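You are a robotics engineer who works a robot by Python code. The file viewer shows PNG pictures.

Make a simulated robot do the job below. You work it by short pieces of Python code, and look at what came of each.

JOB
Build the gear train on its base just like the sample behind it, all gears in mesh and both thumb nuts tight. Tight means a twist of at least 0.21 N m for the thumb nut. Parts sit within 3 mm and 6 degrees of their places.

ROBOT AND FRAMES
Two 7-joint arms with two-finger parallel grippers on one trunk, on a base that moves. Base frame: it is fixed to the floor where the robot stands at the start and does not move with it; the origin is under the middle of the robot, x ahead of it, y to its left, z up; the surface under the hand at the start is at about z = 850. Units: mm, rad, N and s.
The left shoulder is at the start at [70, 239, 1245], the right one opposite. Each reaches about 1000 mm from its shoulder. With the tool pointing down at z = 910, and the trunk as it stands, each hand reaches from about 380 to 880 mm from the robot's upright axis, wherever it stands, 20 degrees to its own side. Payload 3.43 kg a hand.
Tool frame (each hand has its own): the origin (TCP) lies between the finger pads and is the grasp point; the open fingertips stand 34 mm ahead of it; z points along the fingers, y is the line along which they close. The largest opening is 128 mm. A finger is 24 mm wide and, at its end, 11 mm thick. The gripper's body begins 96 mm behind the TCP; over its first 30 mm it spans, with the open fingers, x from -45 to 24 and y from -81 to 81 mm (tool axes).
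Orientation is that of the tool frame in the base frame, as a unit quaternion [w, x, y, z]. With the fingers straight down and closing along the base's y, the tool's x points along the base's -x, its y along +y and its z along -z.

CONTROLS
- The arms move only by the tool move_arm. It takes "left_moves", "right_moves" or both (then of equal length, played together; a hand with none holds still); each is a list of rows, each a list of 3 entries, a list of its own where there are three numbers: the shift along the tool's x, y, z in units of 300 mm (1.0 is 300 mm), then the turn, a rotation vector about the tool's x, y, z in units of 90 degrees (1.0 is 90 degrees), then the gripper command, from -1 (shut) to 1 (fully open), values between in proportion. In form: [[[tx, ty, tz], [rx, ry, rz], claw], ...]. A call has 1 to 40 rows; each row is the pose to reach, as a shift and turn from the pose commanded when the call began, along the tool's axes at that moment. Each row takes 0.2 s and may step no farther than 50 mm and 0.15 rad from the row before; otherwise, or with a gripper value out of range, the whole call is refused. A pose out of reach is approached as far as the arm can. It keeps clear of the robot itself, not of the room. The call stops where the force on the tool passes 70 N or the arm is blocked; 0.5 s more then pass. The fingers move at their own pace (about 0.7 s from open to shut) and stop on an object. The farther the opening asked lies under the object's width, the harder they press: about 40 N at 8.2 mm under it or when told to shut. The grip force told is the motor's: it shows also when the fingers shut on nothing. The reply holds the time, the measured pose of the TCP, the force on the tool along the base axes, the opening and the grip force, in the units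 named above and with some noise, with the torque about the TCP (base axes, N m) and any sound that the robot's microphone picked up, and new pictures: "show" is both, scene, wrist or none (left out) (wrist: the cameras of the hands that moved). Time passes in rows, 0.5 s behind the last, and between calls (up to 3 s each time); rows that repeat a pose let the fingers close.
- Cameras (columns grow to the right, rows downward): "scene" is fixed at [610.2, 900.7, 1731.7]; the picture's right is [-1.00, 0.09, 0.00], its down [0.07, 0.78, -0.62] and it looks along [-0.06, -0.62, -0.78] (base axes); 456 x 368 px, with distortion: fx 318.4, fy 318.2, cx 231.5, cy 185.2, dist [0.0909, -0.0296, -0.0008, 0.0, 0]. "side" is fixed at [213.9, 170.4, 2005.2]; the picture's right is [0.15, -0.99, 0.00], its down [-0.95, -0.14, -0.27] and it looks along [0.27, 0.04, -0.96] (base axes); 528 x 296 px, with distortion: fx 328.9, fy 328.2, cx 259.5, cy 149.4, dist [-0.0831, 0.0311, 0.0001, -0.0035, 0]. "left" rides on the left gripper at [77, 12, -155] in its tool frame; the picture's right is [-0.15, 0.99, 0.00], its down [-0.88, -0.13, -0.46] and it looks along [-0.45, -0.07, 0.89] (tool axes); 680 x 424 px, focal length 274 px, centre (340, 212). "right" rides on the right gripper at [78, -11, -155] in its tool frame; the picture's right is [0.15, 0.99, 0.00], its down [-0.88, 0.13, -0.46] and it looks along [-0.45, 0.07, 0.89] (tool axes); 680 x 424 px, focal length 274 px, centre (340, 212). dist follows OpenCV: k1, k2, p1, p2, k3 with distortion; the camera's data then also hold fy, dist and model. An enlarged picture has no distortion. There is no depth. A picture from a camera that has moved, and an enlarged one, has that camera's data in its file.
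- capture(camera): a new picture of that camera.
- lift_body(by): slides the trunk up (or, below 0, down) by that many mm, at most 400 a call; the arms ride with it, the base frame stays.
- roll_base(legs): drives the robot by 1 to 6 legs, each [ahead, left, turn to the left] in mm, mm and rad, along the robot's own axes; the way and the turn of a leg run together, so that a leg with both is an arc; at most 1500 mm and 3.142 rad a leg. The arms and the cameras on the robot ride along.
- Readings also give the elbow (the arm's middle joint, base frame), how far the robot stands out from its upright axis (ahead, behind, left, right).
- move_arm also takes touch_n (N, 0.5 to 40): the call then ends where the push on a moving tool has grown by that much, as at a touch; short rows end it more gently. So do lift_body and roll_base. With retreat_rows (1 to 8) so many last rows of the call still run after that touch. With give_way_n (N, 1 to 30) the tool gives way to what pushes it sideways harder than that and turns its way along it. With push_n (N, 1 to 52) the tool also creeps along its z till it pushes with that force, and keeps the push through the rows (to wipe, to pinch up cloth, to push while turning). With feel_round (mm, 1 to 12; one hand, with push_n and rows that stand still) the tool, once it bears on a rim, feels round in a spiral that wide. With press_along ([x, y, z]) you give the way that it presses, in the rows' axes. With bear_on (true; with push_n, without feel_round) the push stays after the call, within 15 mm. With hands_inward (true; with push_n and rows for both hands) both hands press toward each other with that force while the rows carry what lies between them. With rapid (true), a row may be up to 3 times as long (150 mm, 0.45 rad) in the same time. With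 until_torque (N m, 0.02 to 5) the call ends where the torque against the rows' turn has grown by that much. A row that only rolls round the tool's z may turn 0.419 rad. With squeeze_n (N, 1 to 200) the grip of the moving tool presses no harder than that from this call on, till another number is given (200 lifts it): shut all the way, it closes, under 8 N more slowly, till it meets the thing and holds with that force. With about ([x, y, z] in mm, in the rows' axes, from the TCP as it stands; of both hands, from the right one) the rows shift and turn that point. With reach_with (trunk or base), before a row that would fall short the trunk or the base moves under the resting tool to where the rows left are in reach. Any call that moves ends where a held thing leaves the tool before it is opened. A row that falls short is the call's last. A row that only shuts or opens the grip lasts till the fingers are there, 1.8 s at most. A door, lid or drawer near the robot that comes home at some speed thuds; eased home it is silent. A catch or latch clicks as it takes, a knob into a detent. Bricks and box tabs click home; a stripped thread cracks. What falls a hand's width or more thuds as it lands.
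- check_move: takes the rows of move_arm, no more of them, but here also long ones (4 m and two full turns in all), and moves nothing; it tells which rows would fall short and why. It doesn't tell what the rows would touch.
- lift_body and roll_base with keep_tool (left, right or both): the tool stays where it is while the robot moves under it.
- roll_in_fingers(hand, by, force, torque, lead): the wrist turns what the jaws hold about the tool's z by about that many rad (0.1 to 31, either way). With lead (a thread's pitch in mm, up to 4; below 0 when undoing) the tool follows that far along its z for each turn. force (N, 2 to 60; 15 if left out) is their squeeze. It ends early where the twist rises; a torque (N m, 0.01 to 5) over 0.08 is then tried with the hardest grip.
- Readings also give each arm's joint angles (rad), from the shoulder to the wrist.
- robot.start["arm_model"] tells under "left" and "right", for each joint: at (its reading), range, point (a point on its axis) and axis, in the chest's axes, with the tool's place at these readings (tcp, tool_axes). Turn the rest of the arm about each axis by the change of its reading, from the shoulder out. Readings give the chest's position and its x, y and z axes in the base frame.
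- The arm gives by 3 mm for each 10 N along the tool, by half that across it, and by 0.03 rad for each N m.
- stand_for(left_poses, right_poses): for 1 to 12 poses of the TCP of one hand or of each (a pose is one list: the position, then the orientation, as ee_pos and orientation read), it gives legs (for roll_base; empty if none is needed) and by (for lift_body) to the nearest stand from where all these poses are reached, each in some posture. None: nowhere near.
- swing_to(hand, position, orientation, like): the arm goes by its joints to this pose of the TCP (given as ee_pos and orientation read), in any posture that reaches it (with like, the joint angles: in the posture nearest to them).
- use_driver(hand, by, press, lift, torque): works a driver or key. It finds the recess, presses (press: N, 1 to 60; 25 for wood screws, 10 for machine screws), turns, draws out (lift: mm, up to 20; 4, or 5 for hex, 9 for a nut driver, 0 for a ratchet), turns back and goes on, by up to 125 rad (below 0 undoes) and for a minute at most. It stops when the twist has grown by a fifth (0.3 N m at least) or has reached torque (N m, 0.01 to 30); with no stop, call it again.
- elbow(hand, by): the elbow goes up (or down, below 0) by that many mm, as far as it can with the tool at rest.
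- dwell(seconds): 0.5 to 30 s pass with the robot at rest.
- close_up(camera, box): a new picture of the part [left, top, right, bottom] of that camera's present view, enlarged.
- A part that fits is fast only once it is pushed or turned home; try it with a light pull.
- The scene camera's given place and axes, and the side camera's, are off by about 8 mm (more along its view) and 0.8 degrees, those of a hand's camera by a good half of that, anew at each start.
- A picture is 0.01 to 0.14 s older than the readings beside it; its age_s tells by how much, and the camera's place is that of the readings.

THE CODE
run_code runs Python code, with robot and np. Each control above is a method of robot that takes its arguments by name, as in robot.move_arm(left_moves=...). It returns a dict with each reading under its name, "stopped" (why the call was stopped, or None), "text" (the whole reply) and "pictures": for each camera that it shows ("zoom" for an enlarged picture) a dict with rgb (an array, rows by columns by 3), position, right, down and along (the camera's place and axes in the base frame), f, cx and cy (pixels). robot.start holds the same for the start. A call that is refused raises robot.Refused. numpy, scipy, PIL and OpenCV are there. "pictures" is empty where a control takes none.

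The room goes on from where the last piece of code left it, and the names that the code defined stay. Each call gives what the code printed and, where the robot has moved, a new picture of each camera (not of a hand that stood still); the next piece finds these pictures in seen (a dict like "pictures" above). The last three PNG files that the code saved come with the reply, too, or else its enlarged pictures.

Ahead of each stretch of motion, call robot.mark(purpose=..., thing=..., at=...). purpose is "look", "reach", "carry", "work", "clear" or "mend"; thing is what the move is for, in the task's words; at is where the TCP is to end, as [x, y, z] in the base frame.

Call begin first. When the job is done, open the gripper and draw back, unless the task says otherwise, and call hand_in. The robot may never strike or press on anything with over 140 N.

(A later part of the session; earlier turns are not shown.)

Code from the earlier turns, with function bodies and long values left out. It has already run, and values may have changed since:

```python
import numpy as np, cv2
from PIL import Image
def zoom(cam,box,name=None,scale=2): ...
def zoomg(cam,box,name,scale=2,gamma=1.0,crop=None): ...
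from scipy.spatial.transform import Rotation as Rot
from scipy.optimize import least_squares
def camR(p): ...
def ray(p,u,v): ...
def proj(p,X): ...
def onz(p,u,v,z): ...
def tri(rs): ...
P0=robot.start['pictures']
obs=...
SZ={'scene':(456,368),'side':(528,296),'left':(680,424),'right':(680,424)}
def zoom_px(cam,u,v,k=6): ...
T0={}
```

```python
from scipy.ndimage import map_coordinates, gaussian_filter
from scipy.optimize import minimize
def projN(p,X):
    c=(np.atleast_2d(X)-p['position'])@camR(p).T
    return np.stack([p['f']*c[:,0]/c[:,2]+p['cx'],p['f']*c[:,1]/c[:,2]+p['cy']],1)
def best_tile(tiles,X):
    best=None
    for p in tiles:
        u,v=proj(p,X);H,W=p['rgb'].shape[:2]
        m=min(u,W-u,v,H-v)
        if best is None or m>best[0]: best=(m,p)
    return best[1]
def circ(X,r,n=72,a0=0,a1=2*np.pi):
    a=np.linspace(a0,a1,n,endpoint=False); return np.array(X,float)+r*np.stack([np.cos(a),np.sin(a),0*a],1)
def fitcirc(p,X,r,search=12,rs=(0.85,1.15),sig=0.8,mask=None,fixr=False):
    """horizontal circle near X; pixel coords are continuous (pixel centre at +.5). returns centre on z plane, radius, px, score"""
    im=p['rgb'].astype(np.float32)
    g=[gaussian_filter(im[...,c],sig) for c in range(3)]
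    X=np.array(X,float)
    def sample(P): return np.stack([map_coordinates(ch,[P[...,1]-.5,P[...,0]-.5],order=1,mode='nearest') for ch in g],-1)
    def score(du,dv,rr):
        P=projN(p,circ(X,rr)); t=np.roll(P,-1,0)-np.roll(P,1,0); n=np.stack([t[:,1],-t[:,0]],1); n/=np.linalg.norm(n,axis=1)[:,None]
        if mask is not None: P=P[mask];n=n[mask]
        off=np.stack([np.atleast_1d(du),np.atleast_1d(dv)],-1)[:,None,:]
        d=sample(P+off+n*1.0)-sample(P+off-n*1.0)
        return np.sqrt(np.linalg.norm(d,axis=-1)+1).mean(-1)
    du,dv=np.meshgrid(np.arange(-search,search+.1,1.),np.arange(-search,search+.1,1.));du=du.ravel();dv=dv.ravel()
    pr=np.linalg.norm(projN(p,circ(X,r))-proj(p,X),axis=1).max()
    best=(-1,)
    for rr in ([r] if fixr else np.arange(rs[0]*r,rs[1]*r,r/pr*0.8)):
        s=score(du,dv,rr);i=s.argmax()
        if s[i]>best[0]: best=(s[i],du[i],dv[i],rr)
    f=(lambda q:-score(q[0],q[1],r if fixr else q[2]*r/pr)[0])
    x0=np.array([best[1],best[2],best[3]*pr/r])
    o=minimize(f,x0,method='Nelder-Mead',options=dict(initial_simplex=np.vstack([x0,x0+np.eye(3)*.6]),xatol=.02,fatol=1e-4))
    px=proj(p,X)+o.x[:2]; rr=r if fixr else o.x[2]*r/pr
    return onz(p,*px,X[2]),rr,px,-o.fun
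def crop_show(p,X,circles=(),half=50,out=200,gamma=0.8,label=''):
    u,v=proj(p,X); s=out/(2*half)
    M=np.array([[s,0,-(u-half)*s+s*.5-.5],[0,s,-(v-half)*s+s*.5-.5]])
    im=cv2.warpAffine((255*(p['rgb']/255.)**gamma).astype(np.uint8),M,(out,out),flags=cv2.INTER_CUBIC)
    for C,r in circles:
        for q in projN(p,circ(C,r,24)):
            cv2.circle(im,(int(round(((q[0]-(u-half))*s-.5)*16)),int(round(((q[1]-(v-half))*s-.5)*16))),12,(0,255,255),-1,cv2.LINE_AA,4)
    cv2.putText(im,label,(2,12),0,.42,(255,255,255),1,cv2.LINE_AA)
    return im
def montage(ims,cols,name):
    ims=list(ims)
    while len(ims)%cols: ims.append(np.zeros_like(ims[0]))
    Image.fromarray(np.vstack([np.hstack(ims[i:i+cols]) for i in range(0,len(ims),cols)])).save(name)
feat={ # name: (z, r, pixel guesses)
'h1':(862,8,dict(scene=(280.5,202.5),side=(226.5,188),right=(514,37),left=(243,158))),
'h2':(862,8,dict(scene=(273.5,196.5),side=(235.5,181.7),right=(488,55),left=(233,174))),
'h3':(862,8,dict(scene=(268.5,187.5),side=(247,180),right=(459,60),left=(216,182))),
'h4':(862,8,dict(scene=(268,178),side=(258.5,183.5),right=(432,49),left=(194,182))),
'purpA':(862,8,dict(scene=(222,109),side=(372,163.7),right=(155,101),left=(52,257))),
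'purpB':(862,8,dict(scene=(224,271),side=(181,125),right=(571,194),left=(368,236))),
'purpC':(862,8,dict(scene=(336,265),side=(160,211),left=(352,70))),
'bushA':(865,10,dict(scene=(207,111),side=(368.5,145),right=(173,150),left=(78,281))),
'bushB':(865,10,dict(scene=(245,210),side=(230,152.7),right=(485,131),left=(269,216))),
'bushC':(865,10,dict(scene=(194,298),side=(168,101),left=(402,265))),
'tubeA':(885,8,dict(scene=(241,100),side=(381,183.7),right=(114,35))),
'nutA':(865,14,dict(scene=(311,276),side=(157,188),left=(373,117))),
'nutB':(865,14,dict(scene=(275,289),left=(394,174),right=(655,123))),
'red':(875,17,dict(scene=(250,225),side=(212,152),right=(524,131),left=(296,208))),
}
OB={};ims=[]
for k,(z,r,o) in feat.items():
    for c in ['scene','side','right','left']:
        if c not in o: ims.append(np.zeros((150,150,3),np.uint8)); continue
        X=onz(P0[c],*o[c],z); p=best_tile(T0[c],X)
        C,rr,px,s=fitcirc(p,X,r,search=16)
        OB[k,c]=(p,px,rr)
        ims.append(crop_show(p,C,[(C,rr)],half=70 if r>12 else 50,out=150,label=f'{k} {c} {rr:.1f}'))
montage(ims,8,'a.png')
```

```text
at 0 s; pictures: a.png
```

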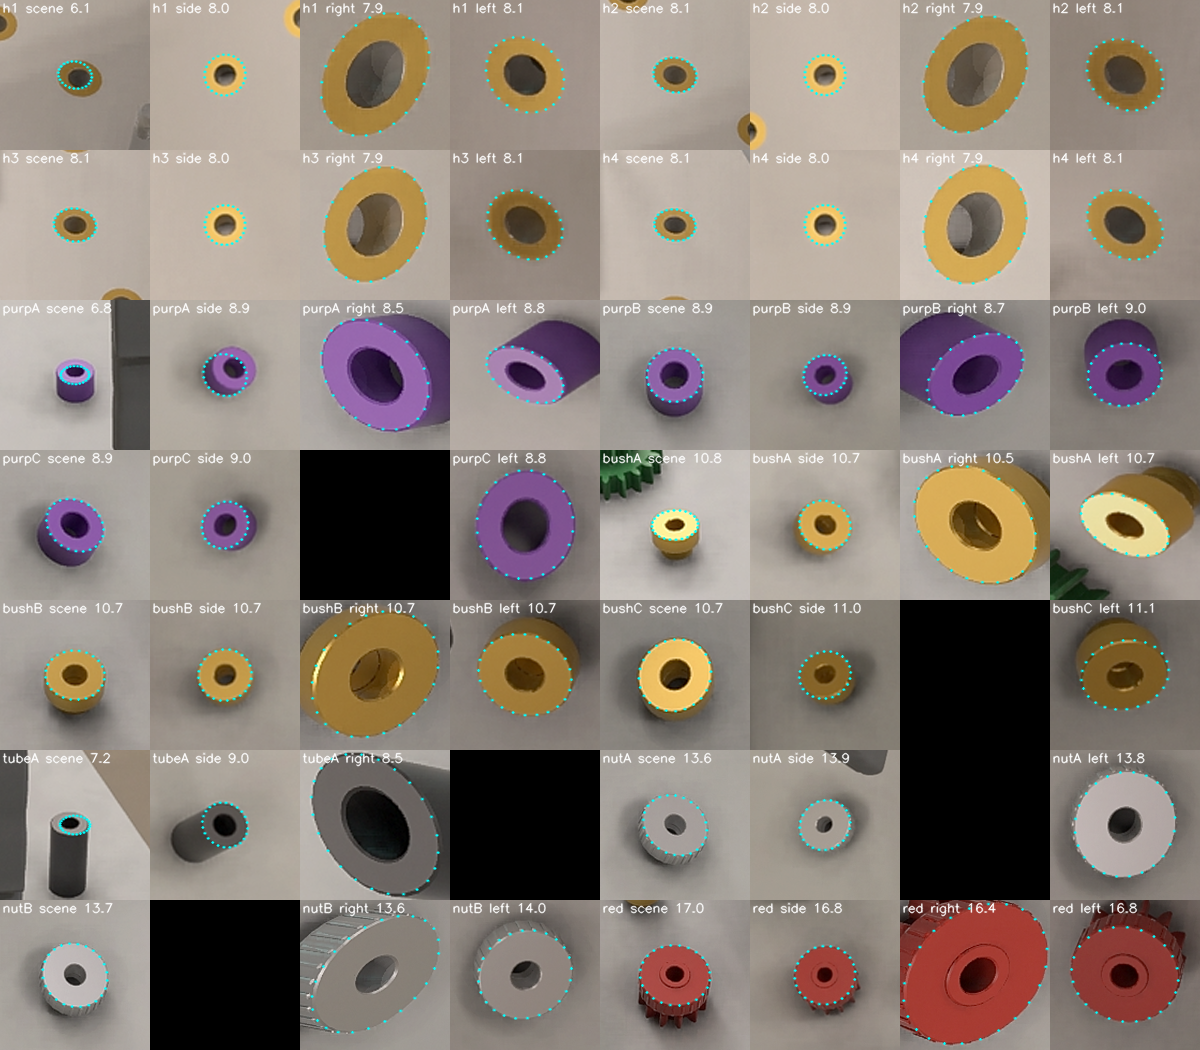

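```python
CAL={c:np.zeros(6) for c in SZ}   # rotvec (cam frame), shift (cam frame)
def corr(p,cam,cal=None):
    d=(CAL[cam] if cal is None else cal)
    R=camR(p); U,_,Vt=np.linalg.svd(R); R=U@Vt
    R2=Rot.from_rotvec(d[:3]).as_matrix().T@R
    q=dict(p); q['right'],q['down'],q['along']=R2; q['position']=np.array(p['position'],float)+R.T@d[3:]
    return q
OBS=[] # (name,cam,pic(raw),px,sigma)
bad={('h1','scene'),('purpA','scene'),('purpA','side'),('tubeA','scene'),('tubeA','side')}
for (k,c),(p,px,rr) in OB.items():
    if (k,c) not in bad: OBS.append((k,c,{a:b for a,b in p.items() if a!='rgb'},px,0.7))
PT={k:onz(P0['side'] if 'side' in o else P0['left'],*(o.get('side') or o['left']),z) for k,(z,r,o) in feat.items()}
SAMEZ=[['h1','h2','h3','h4'],['purpA','purpB','purpC'],['bushA','bushB','bushC'],['nutA','nutB']]
def BA(verbose=True):
    names=sorted({o[0] for o in OBS}); cams=list(SZ)
    def unpack(x): return {c:x[6*i:6*i+6]*np.r_[.001,.001,.001,1,1,1] for i,c in enumerate(cams)},{n:x[24+3*i:27+3*i] for i,n in enumerate(names)}
    def res(x):
        cal,pt=unpack(x); r=[]
        for k,c,p,px,s in OBS: r+=list((proj(corr(p,c,cal[c]),pt[k])-px)/s)
        for c in cams:
            a,b=(0.010,6.) if c in('scene','side') else (0.006,3.5)
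            r+=list(cal[c][:3]/a)+list(cal[c][3:]/b)
        for g in SAMEZ:
            g=[n for n in g if n in pt]
            if len(g)>1:
                zs=np.array([pt[n][2] for n in g]); r+=list((zs-zs.mean())/0.1)
        for n in names: r+=list((pt[n]-PT[n])/300)
        return np.array(r)
    x0=np.concatenate([CAL[c]/np.r_[.001,.001,.001,1,1,1] for c in cams]+[PT[n] for n in names])
    o=least_squares(res,x0,loss='soft_l1',f_scale=1.5)
    cal,pt=unpack(o.x); CAL.update(cal); PT.update(pt)
    if verbose:
        for c in cams: print(c,np.degrees(cal[c][:3]),cal[c][3:])
        for n in names: print(n,pt[n],[(c,np.round(np.linalg.norm(proj(corr(p,c),pt[n])-px),1)) for k,c,p,px,s in OBS if k==n])
BA()
```

```text
scene [-0.48 -0.01 -0.5 ] [-4.83  4.17 -3.1 ]
side [ 0.71 -0.34  0.48] [-4.33  0.41  3.33]
left [ 0.13 -0.16  0.09] [-1.63 -1.59  4.05]
right [ 0.1   0.26 -0.27] [ -1.09   0.66 -12.78]
bushA [ 624.74 -162.35  863.81] [('scene', np.float64(0.2)), ('side', np.float64(0.1)), ('right', np.float64(0.1)), ('left', np.float64(0.1))]
bushB [518.93 337.82 863.82] [('scene', np.float64(0.1)), ('side', np.float64(0.1)), ('right', np.float64(0.2)), ('left', np.float64(0.3))]
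bushC [687.91 607.41 863.81] [('scene', np.float64(0.3)), ('side', np.float64(0.3)), ('left', np.float64(0.1))]
h1 [389.74 324.71 868.56] [('side', np.float64(0.2)), ('right', np.float64(0.1)), ('left', np.float64(0.1))]
h2 [416.23 297.84 868.57] [('scene', np.float64(0.1)), ('side', np.float64(0.1)), ('right', np.float64(0.0)), ('left', np.float64(0.0))]
h3 [427.75 259.26 868.57] [('scene', np.float64(0.1)), ('side', np.float64(0.1)), ('right', np.float64(0.1)), ('left', np.float64(0.0))]
h4 [421.49 216.91 868.58] [('scene', np.float64(0.1)), ('side', np.float64(0.2)), ('right', np.float64(0.1)), ('left', np.float64(0.1))]
nutA [355.02 570.83 863.01] [('scene', np.float64(0.1)), ('side', np.float64(0.3)), ('left', np.float64(0.2))]
nutB [466.78 602.45 863.01] [('scene', np.float64(0.2)), ('right', np.float64(0.2)), ('left', np.float64(0.3))]
purpA [ 552.21 -182.75  860.36] [('right', np.float64(0.2)), ('left', np.float64(0.3))]
purpB [602.02 538.03 860.37] [('scene', np.float64(0.5)), ('side', np.float64(0.2)), ('right', np.float64(0.1)), ('left', np.float64(0.2))]
purpC [275.88 543.81 860.36] [('scene', np.float64(0.3)), ('side', np.float64(0.5)), ('left', np.float64(0.3))]
red [510.07 399.01 871.4 ] [('scene', np.float64(0.1)), ('side', np.float64(0.3)), ('right', np.float64(0.3)), ('left', np.float64(0.3))]
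tubeA [ 472.66 -211.7   879.04] [('right', np.float64(0.0))]
at 0 s; pictures: none, as the robot has not moved
```

```python
def tiles(c): return [corr(p,c) for p in T0[c]]
def C0(c): return corr(P0[c],c)
def measure(name,o,z,r,search=14,add=False,half=60,rs=(0.85,1.15)):
    rs_=[];ims=[];rad=[]
    for c,uv in o.items():
        X=onz(C0(c),*uv,z) if len(uv)==2 else np.array(uv,float)
        ts=tiles(c); p=best_tile(ts,X); 
        C,rr,px,s=fitcirc(p,X,r,search=search,rs=rs); rs_.append(ray(p,*px)); rad.append((rr,C,p))
        ims.append(crop_show(p,C,[(C,rr)],half=half,out=150,label=f'{name} {c}'))
        if add:
            raw=T0[c][[id(t) for t in ts].index(id(p))]
            OBS.append((name,c,{a:b for a,b in raw.items() if a!='rgb'},px,0.7))
    if len(rs_)>1:
        X,e=tri(rs_); print(name,X,e,'r',[round(rr*np.linalg.norm(X-p['position'])/np.linalg.norm(C-p['position']),2) for rr,C,p in rad])
    else: X=rad[0][1]; print(name,X,rad[0][0])
    if add: PT[name]=X
    return X,ims
raw={'sNutL':dict(scene=(172,217),side=(196.5,71)),'sNutR':dict(scene=(151,153.5),side=(260,62)),
'sB1':dict(scene=(171,201),side=(207.5,73)),'sB2':dict(scene=(160.5,193),side=(215.5,66.5)),'sB3':dict(scene=(157,182),side=(227.5,65)),'sB4':dict(scene=(160,170),side=(241.5,68.5))}
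IM=[];S={}
for k,o in raw.items():
    X,e=tri([ray(C0(c),*uv) for c,uv in o.items()]);print(X,e)
    S[k],ims=measure(k,o,X[2],14 if 'Nut' in k else 10.8,search=18);IM+=ims
montage(IM,6,'a.png')
```

```text
[ 726.03  465.52 1050.79] [1.76, 1.76]
sNutL [ 724.7   474.18 1066.86] [3.57, 3.57] r [np.float64(13.82), np.float64(12.43)]
[ 783.54  261.69 1067.57] [3.61, 3.61]
sNutR [ 785.21  262.76 1069.74] [0.04, 0.04] r [np.float64(13.82), np.float64(14.02)]
[ 724.3   424.97 1059.04] [3.09, 3.09]
sB1 [ 727.51  425.42 1062.85] [0.01, 0.01] r [np.float64(10.65), np.float64(11.14)]
[ 749.81  402.13 1064.51] [4.42, 4.42]
sB2 [ 754.    398.53 1063.04] [0.04, 0.04] r [np.float64(10.74), np.float64(11.15)]
[ 760.88  364.61 1064.14] [4.48, 4.48]
sB3 [ 765.53  359.81 1062.96] [0.07, 0.07] r [np.float64(10.72), np.float64(11.09)]
[ 756.7   318.38 1059.17] [4.04, 4.04]
sB4 [ 759.35  317.52 1062.74] [0.06, 0.06] r [np.float64(10.77), np.float64(11.01)]
at 0 s; pictures: a.png
```

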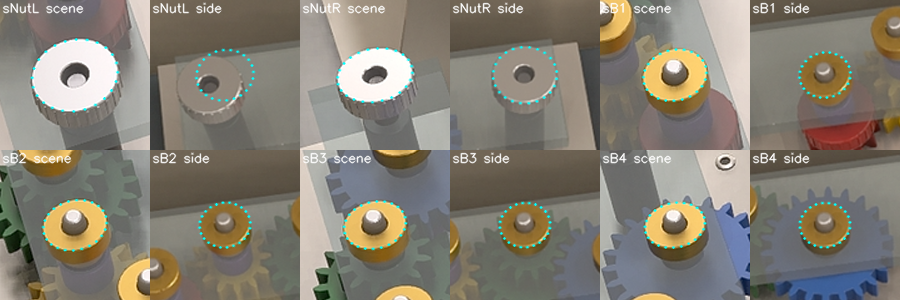

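```python
def show_pts(name,X,cams,half=60,out=240,circles=()):
    ims=[]
    for c in cams:
        p=best_tile(tiles(c),X); im=crop_show(p,X,circles,half=half,out=out,label=f'{name} {c}')
        cv2.drawMarker(im,(out//2,out//2),(255,0,0),cv2.MARKER_CROSS,8,1); ims.append(im)
    return ims
raw={'studL':dict(scene=(291.5,205),side=(207,185),right=(582,33),left=(262,158)),
'studR':dict(scene=(261,157),side=(277,175),right=(398,62),left=(157,210)),
'sh1':dict(scene=(179,323),side=(147,85),right=(640,277)),
'sh2':dict(scene=(200,317.5),side=(146,96),left=(437,264)),
'sh3':dict(scene=(220.5,312.5),side=(145,108),left=(432,245)),
'sh4':dict(scene=(240.5,307.5),side=(144,120),left=(428,225)),
'tubeB':dict(scene=(134,176),side=(286,65)),
'bushD':dict(scene=(153,285.5)),
'yellow':dict(scene=(245,146),side=(306,172),right=(315,80),left=(135,217)),
'blue':dict(scene=(233,124),side=(343,167),right=(225,91),left=(85,242)),
'green':dict(scene=(198,101),side=(387,138),right=(135,163),left=(59,295)),}
IM=[];G={}
for k,o in raw.items():
    if len(o)>1: X,e=tri([ray(C0(c),*uv) for c,uv in o.items()])
    else: X,e=onz(C0('scene'),*o['scene'],863.8),0
    print(k,X,e);G[k]=X
    IM+=show_pts(k,X,list(o),out=160)
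montage(IM,8,'a.png')
```

```text
studL [382.38 377.66 926.46] [4.53, 5.9, 4.1, 1.79]
studR [447.48 161.45 921.78] [1.52, 3.3, 2.04, 0.28]
sh1 [716.33 679.95 923.4 ] [2.81, 5.27, 3.84]
sh2 [670.43 672.43 903.93] [3.42, 8.74, 7.97]
sh3 [620.91 663.63 903.79] [3.27, 10.64, 8.31]
sh4 [571.62 655.42 906.04] [4.2, 12.51, 8.92]
tubeB [888.09 179.46 883.43] [3.62, 3.62]
bushD [798.07 563.25 863.8 ] 0
yellow [484.87  56.5  864.21] [6.36, 1.61, 1.59, 6.63]
blue [521.07 -72.86 867.7 ] [2.0, 1.5, 0.75, 2.06]
green [ 657.05 -229.31  864.18] [4.64, 1.66, 0.71, 2.77]
at 0 s; pictures: a.png
```

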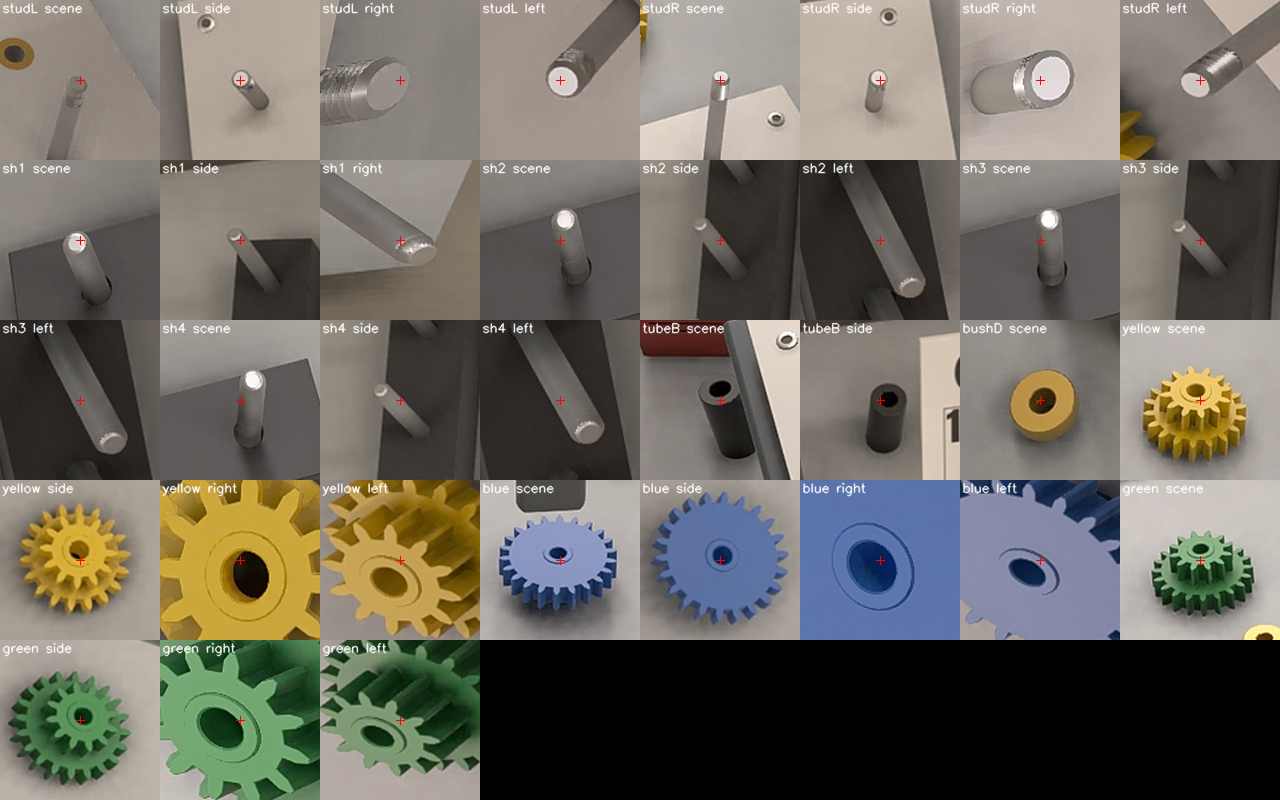

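```python
# positions in the 160 px crops (half=60)
cl={'studL':dict(scene=(78,82),side=(80,79),right=(65,85),left=(83,82)),
'studR':dict(scene=(81,77),side=(78,77),right=(89,78),left=(75,85)),
'sh1':dict(scene=(77,83),side=(75,75),right=(98,92)),
'sh2':dict(scene=(85,59),side=(60,65),left=(108,127)),
'sh3':dict(scene=(89,59),side=(59,66),left=(112,122)),
'sh4':dict(scene=(93,60),side=(61,70),left=(107,111)),
'tubeB':dict(scene=(80,68),side=(87,79)),
'yellow':dict(scene=(75,70),side=(79,69),right=(86,95),left=(70,100)),
'blue':dict(scene=(77,73),side=(82,75),right=(72,85),left=(68,91)),
'green':dict(scene=(80,69),side=(83,76),right=(59,87),left=(59,95))}
IM=[]
for k,o in cl.items():
    rs=[]
    for c,(a,b) in o.items():
        p=best_tile(tiles(c),G[k]); uv=proj(p,G[k])+(np.array([a,b])-80)*120/160; rs.append(ray(p,*uv))
    X,e=tri(rs); print(k,X,e)
    r={'st':3.0,'sh':2.6,'tu':4.6}.get(k[:2],4.6)
    X2,ims=measure(k,{c:X for c in o},X[2],r,search=2,add=True,half=40,rs=(0.8,1.2)); IM+=ims
montage(IM,8,'a.png')
```

```text
studL [383.01 377.58 924.79] [0.21, 0.47, 0.48, 0.26]
studL [383.11 377.86 924.22] [0.42, 0.14, 0.16, 0.37] r [np.float64(3.82), np.float64(2.86), np.float64(2.98), np.float64(3.02)]
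studR [447.46 162.38 924.87] [0.16, 0.5, 0.32, 0.17]
studR [447.3  162.43 924.95] [0.05, 0.13, 0.12, 0.02] r [np.float64(2.91), np.float64(2.87), np.float64(3.0), np.float64(3.01)]
sh1 [716.95 681.52 926.51] [0.14, 0.16, 0.02]
sh1 [716.38 681.18 925.63] [0.51, 0.54, 0.31] r [np.float64(2.63), np.float64(1.28), np.float64(1.43)]
sh2 [667.22 672.79 926.67] [0.13, 0.35, 0.41]
sh2 [667.23 672.95 926.94] [0.2, 0.28, 0.24] r [np.float64(2.59), np.float64(2.88), np.float64(3.23)]
sh3 [617.64 664.47 926.75] [0.08, 0.09, 0.14]
sh3 [617.55 664.43 927.11] [0.19, 0.18, 0.16] r [np.float64(2.69), np.float64(2.85), np.float64(3.17)]
sh4 [568.2  655.95 926.44] [0.07, 0.21, 0.16]
sh4 [568.01 655.94 927.03] [0.28, 0.25, 0.18] r [np.float64(2.71), np.float64(2.86), np.float64(3.13)]
tubeB [887.32 176.04 886.99] [0.31, 0.31]
tubeB [888.06 175.11 885.06] [0.06, 0.06] r [np.float64(4.57), np.float64(4.38)]
yellow [487.31  58.31 872.41] [0.58, 0.52, 0.46, 0.64]
yellow [487.27  58.22 872.42] [0.06, 0.1, 0.09, 0.1] r [np.float64(4.3), np.float64(4.43), np.float64(4.36), np.float64(4.5)]
blue [522.08 -72.79 872.16] [0.59, 0.28, 0.42, 0.36]
blue [522.01 -72.8  872.36] [0.07, 0.05, 0.09, 0.08] r [np.float64(4.38), np.float64(4.38), np.float64(4.52), np.float64(4.51)]
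green [ 656.23 -228.23  871.81] [0.36, 0.29, 0.24, 0.27]
green [ 656.04 -227.67  872.46] [0.1, 0.14, 0.11, 0.09] r [np.float64(4.29), np.float64(4.34), np.float64(4.37), np.float64(4.39)]
at 0 s; pictures: a.png
```

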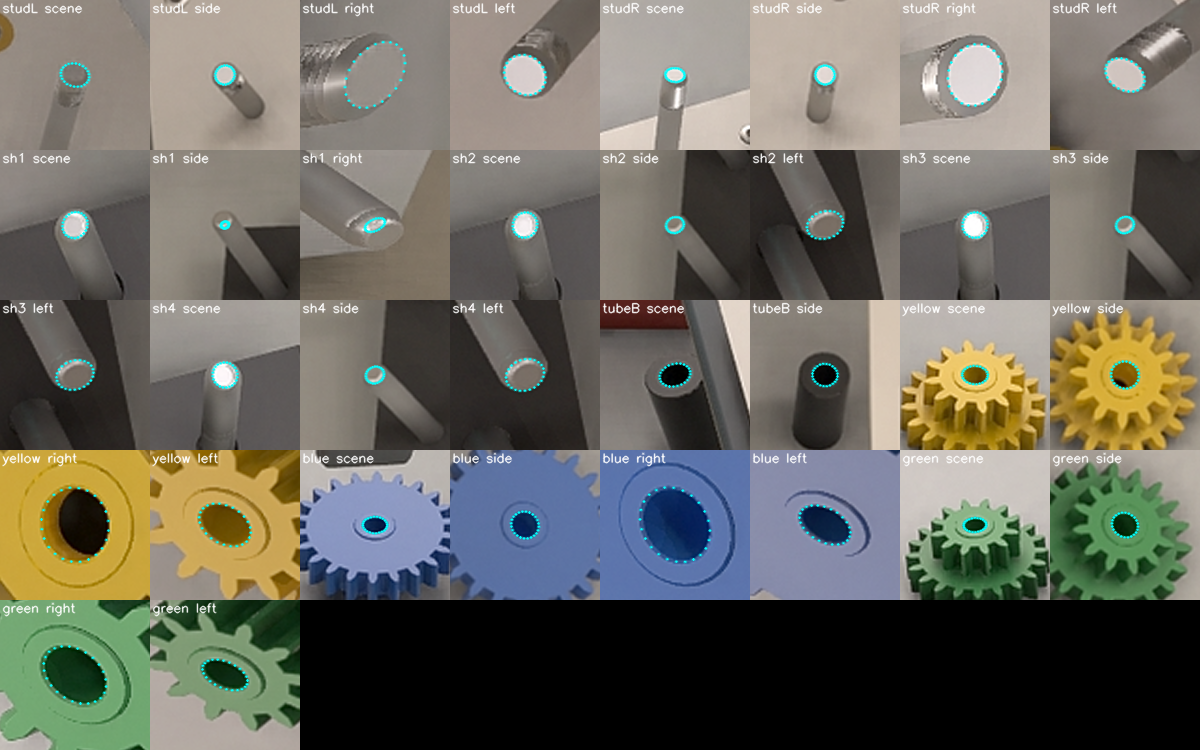

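```python
z1=zoomg('scene',[95,100,171,190],'a.png',2.2,0.8)
z2=zoomg('side',[262,35,430,130],'b.png',2.2,0.8)
z3=zoomg('scene',[110,10,240,120],'c.png',2.2,0.8)
```

```text
at 0 s; pictures: a.png, b.png, c.png
```

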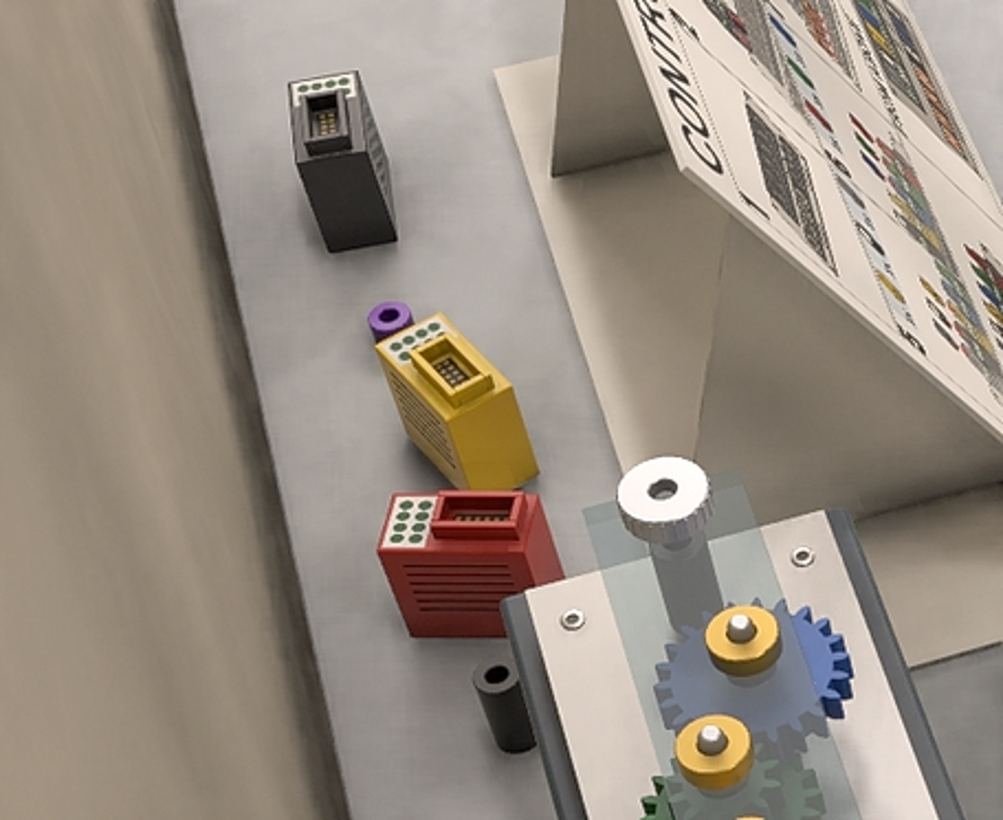

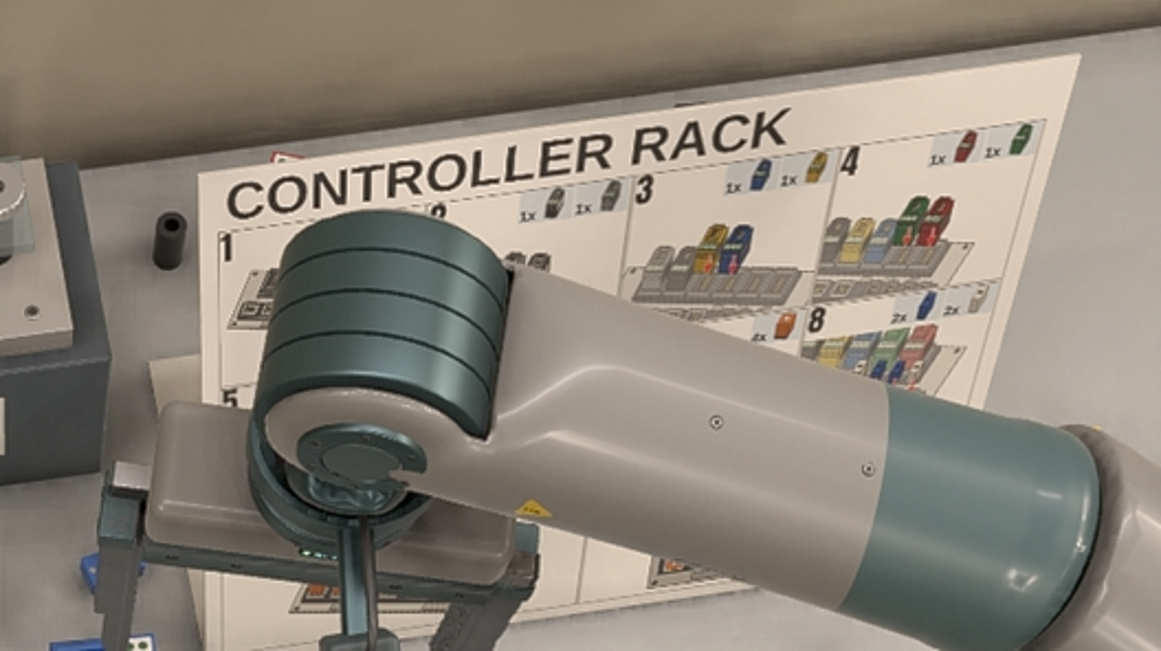

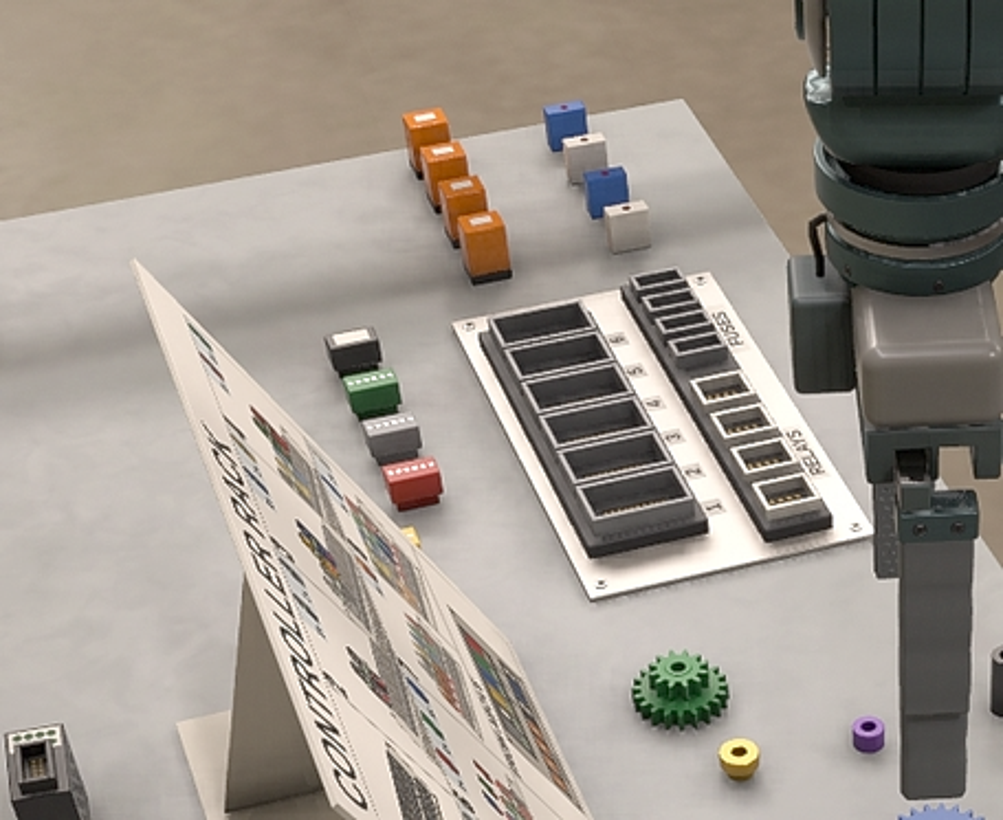

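```python
a=corr(z1,'scene');b=corr(z2,'side');c=corr(z3,'scene')
def R_(p,u,v,s=2.2): return ray(p,u/s,v/s)
def Z_(p,u,v,z,s=2.2): return onz(p,u/s,v/s,z)
print('card TL',tri([R_(a,683,172),R_(b,198,172)]))
print('card TR',tri([R_(c,134,260),R_(b,1079,54)]))
ZT=848.4
print('purpD',Z_(a,390,315,860.4))
print('card base',Z_(a,495,68,ZT),Z_(a,620,470,ZT),Z_(a,912,667,ZT),Z_(b,149,362,ZT))
print('table back edge',Z_(a,170,0,ZT),Z_(a,347,815,ZT),Z_(b,1160,27,ZT))
print('black mod bottom',Z_(a,329,251,ZT),Z_(a,397,240,ZT))
print('yellow mod bottom',Z_(a,539,470,ZT),Z_(a,475,492,ZT))
print('red mod bottom',Z_(a,410,636,ZT),Z_(a,570,636,ZT))
for z in (900,910,920):
    print(z,'black top',[Z_(a,*uv,z)[:2] for uv in [(288,80),(356,70),(366,151),(298,162)]])
    print(z,'yel top',[Z_(a,*uv,z)[:2] for uv in [(376,343),(440,314),(512,388),(448,420)]])
    print(z,'red top',[Z_(a,*uv,z)[:2] for uv in [(392,495),(540,493),(528,548),(378,548)]])
print('red corner',tri([R_(a,392,495),R_(b,272,155)]))
zs=zoomg('scene',[125,135,215,285],'a.png',3,0.7)
zt=zoomg('side',[172,45,290,118],'b.png',2.2,0.7)
```

```text
card TL (array([ 777.8 ,  166.65, 1114.71]), [0.97, 0.97])
card TR (array([ 897.93, -237.55, 1116.2 ]), [0.41, 0.41])
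purpD [962.47 -53.15 860.4 ]
card base [ 939.28 -232.31  848.4 ] [860.5  35.3 848.4] [737.84 152.21 848.4 ] [817.93 177.62 848.4 ]
table back edge [1099.82 -295.85  848.4 ] [949.08 208.55 848.4 ] [1131.79 -411.69  848.4 ]
black mod bottom [ 999.3  -109.96  848.4 ] [ 970.22 -114.91  848.4 ]
yellow mod bottom [893.98  32.66 848.4 ] [919.08  43.24 848.4 ]
red mod bottom [936.25 120.34 848.4 ] [873.15 125.35 848.4 ]
900 black top [array([1010.21, -164.51]), array([ 981.33, -169.16]), array([ 969.82, -113.69]), array([ 997.9 , -108.68])]
900 yel top [array([950.29,   6.6 ]), array([926.41,  -8.58]), array([892.77,  37.01]), array([916.24,  53.16])]
900 red top [array([933.22,  92.7 ]), array([876.16,  96.14]), array([878.  , 124.91]), array([935.07, 120.39])]
910 black top [array([1005.46, -151.64]), array([ 976.94, -156.24]), array([ 965.56, -101.44]), array([993.3 , -96.49])]
910 yel top [array([946.26,  17.41]), array([922.67,   2.41]), array([889.44,  47.46]), array([912.62,  63.41])]
910 red top [array([929.4 , 102.47]), array([873.02, 105.87]), array([874.84, 134.3 ]), array([931.22, 129.83])]
920 black top [array([1000.71, -138.77]), array([ 972.54, -143.32]), array([961.3 , -89.18]), array([988.7 , -84.29])]
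920 yel top [array([942.23,  28.22]), array([918.93,  13.4 ]), array([886.1,  57.9]), array([909.  ,  73.66])]
920 red top [array([925.58, 112.24]), array([869.89, 115.6 ]), array([871.68, 143.68]), array([927.38, 139.27])]
red corner (array([918.47, 123.54, 928.62]), [3.77, 3.77])
at 0 s; pictures: a.png, b.png
```

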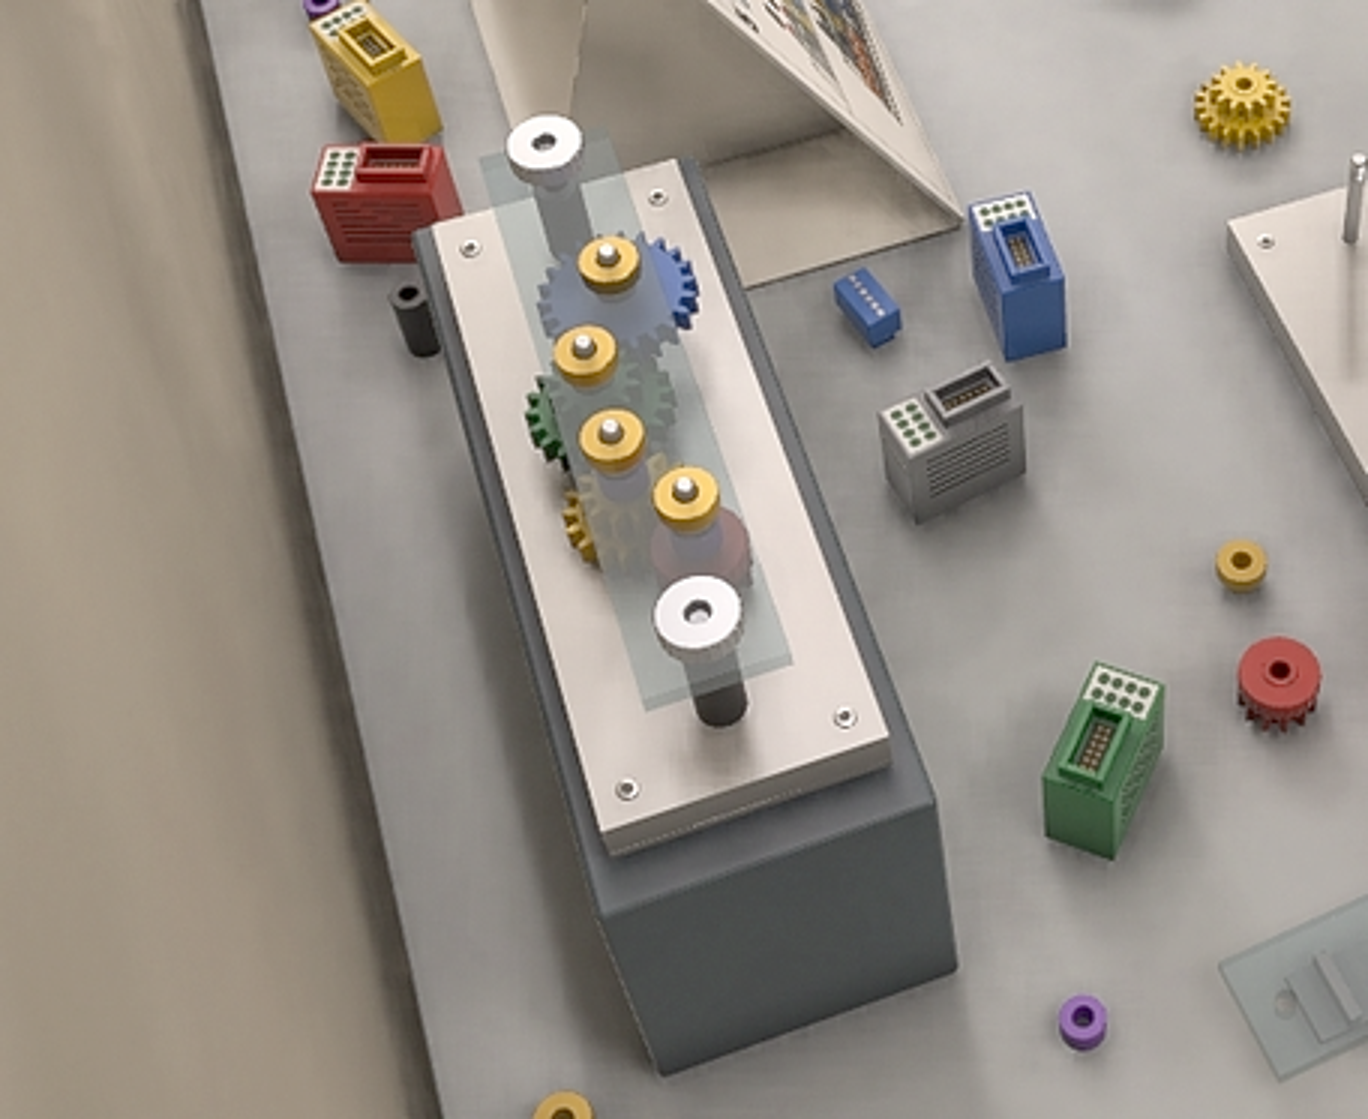

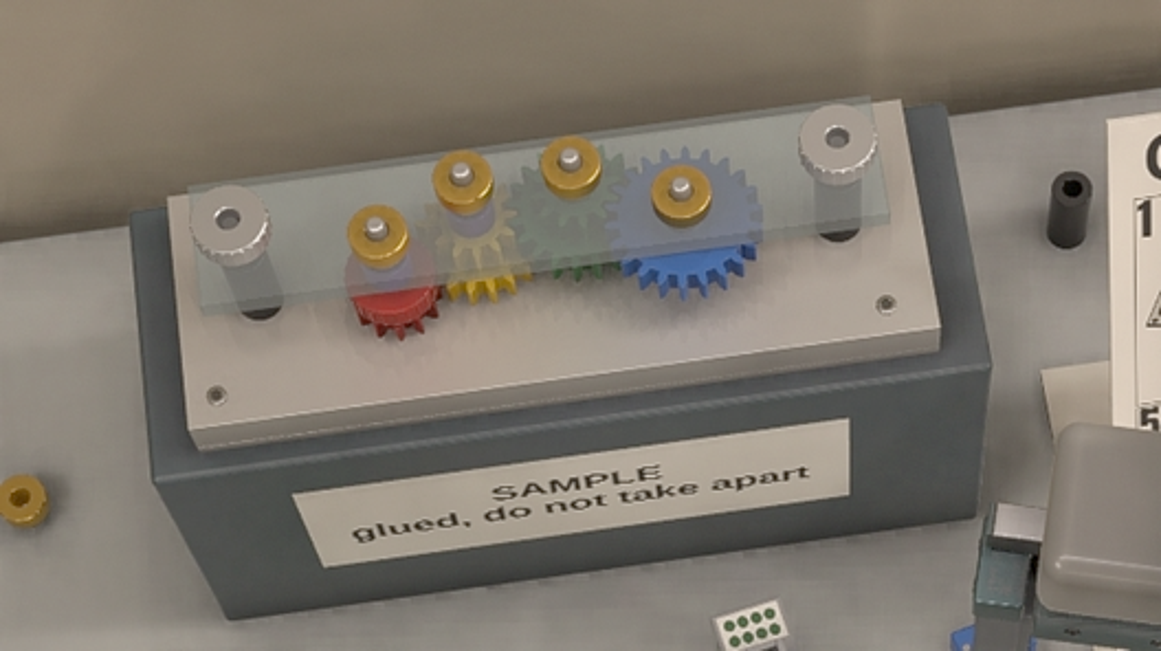

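```python
a=corr(zs,'scene');b=corr(zt,'side')
def T_(n,ua,ub): 
    X,e=tri([ray(a,ua[0]/3,ua[1]/3),ray(b,ub[0]/2.2,ub[1]/2.2)]);print(n,X,e);return X
s1=T_('screw near-left',(845,716),(217,395)); s2=T_('screw near-right',(658,196),(886,303))
T_('base c near-left',(888,737),(189,430));T_('base c near right',(677,158),(940,327));T_('base far right',(433,224),(901,100));T_('base far left',(601,831),(167,197))
T_('ped near-left',(934,800),(154,480));T_('ped near right',(700,160),(990,365));T_('ped far right',(413,232),(946,104));T_('ped far left',(604,915),(130,212))
T_('ped bottom nl',(957,968),(228,619))
T_('plate c',(644,697),(189,186));T_('plate c',(480,157),(869,97))
T_('shaft top',(684,486),(375,226)); T_('stud',(697,616),(228,220))
print('blue mod',onz(a,1007/3,360/3,ZT),onz(a,1066/3,347/3,ZT),'grey',onz(a,917/3,521/3,ZT),onz(a,1026/3,473/3,ZT),'green',onz(a,1046/3,836/3,ZT),onz(a,1114/3,858/3,ZT),'card foot',onz(a,962/3,220/3,ZT))
print('green top',[onz(a,u/3,v/3,900) for u,v in [(1098,662),(1165,683),(1112,790),(1043,768)]])
zb=(s1[2]+s2[2])/2-0.5
print(zb)
def overlay(p,circles,name,scale=2,gamma=0.7,n=48):
    im=cv2.resize((255*(p['rgb']/255.)**gamma).astype(np.uint8),None,fx=scale,fy=scale,interpolation=cv2.INTER_CUBIC)
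    for C,r,col in circles:
        for q in projN(p,circ(C,r,n))*scale:
            cv2.circle(im,(int((q[0]-.5)*16),int((q[1]-.5)*16)),22,col,-1,cv2.LINE_AA,4)
    Image.fromarray(im).save(name)
def at(k,z): return np.r_[S[k][:2],zb+z]
cs=[(at('sB4',35),32.5,(255,255,0)),(at('sB4',25),32.5,(255,0,0)),(at('sB3',23),27.5,(255,255,0)),(at('sB3',35),17.5,(0,255,255)),(at('sB2',11),25,(0,0,255)),(at('sB2',23),17.5,(255,0,255)),(at('sB1',23),17,(0,255,0)),(at('sB1',1),17.5,(0,255,0))]
overlay(corr(zoom_px('side',228,73),'side'),cs,'a.png',2.4)
overlay(corr(zoom_px('scene',163,190),'scene'),cs,'b.png',2.4)
```

```text
screw near-left [ 678.75  486.74 1010.81] [0.31, 0.31]
screw near-right [ 752.23  240.07 1011.82] [0.28, 0.28]
base c near-left [ 664.13  494.97 1008.55] [0.11, 0.11]
base c near right [ 745.58  218.3  1010.58] [0.34, 0.34]
base far right [ 842.03  246.6  1010.05] [0.2, 0.2]
base far left [ 760.03  523.59 1009.93] [0.14, 0.14]
ped near-left [650.08 510.15 989.47] [0.18, 0.18]
ped near right [741.46 198.38 989.11] [2.26, 2.26]
ped far right [856.82 230.09 987.8 ] [0.2, 0.2]
ped far left [761.91 543.96 989.78] [0.71, 0.71]
ped bottom nl [649.84 510.55 851.28] [0.25, 0.25]
plate c [ 739.97  500.4  1055.79] [0.57, 0.57]
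plate c [ 812.76  255.27 1055.97] [0.01, 0.01]
shaft top [ 727.49  425.58 1067.02] [0.09, 0.09]
stud [ 721.49  478.98 1068.38] [0.28, 0.28]
blue mod [615.06 206.9  848.4 ] [586.83 201.29 848.4 ] grey [659.76 295.4  848.4 ] [609.7  272.95 848.4 ] green [611.47 455.16 848.4 ] [584.59 467.2  848.4 ] card foot [632.84 117.13 848.4 ]
green top [array([586.16, 405.87, 900.  ]), array([560.06, 417.78, 900.  ]), array([584.94, 463.87, 900.  ]), array([611.13, 452.09, 900.  ])]
1010.8164672709356
at 0 s; pictures: a.png, b.png
```

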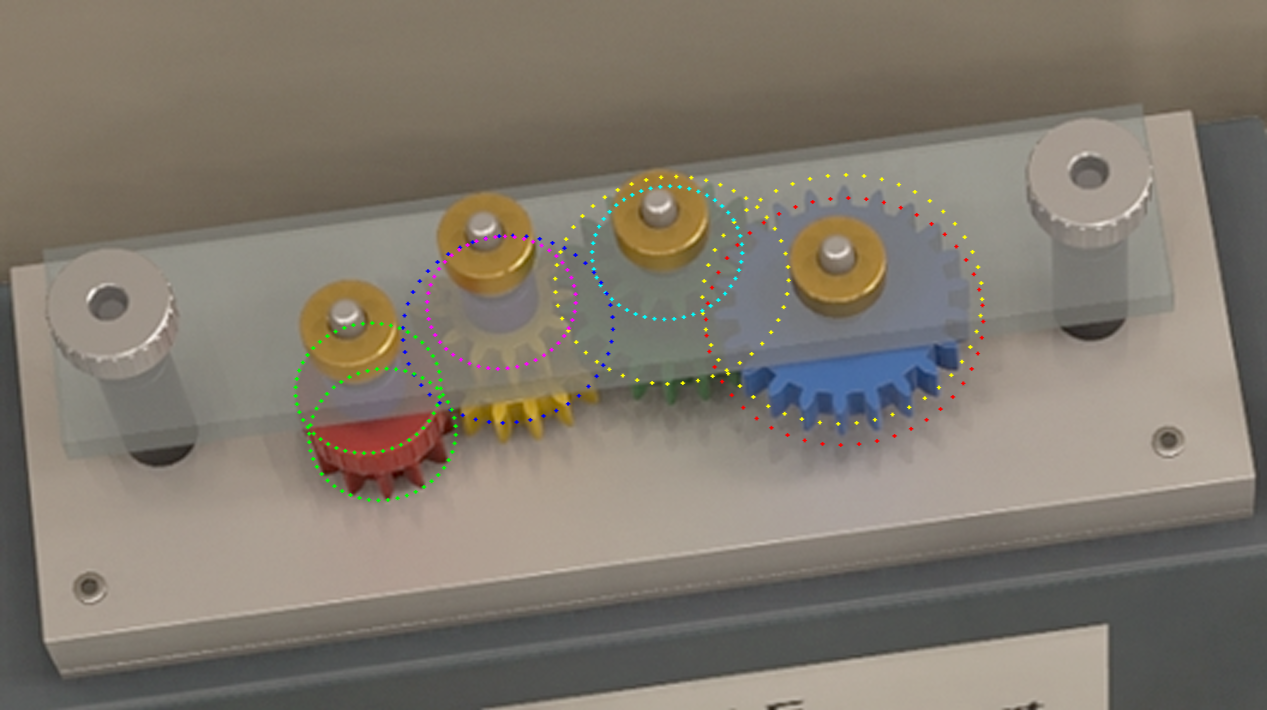

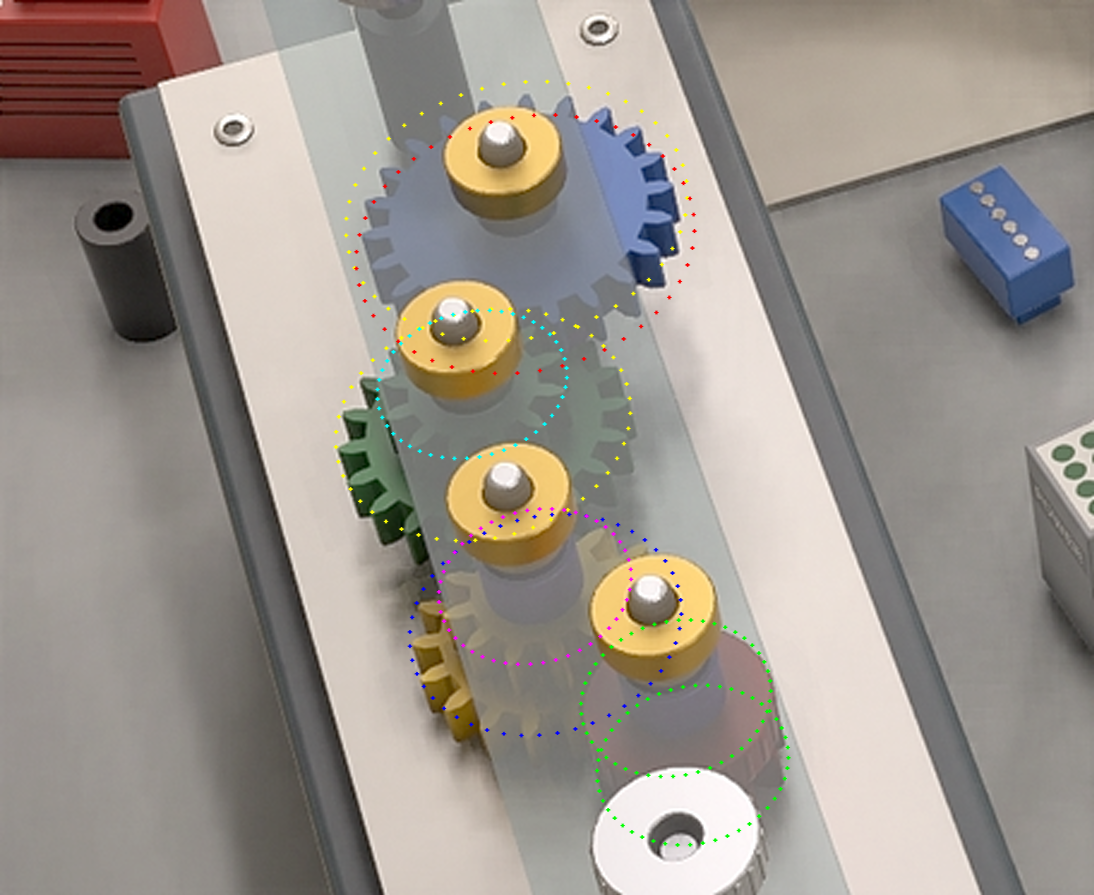

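```python
zr=zoomg('scene',[190,0,320,125],'a.png',2.4,0.6)
zl=zoomg('scene',[300,0,456,260],'b.png',2.8,0.6)
zw=zoomg('scene',[0,0,456,368],'c.png',2.6,0.6)
```

```text
at 0 s; pictures: a.png, b.png, c.png
```

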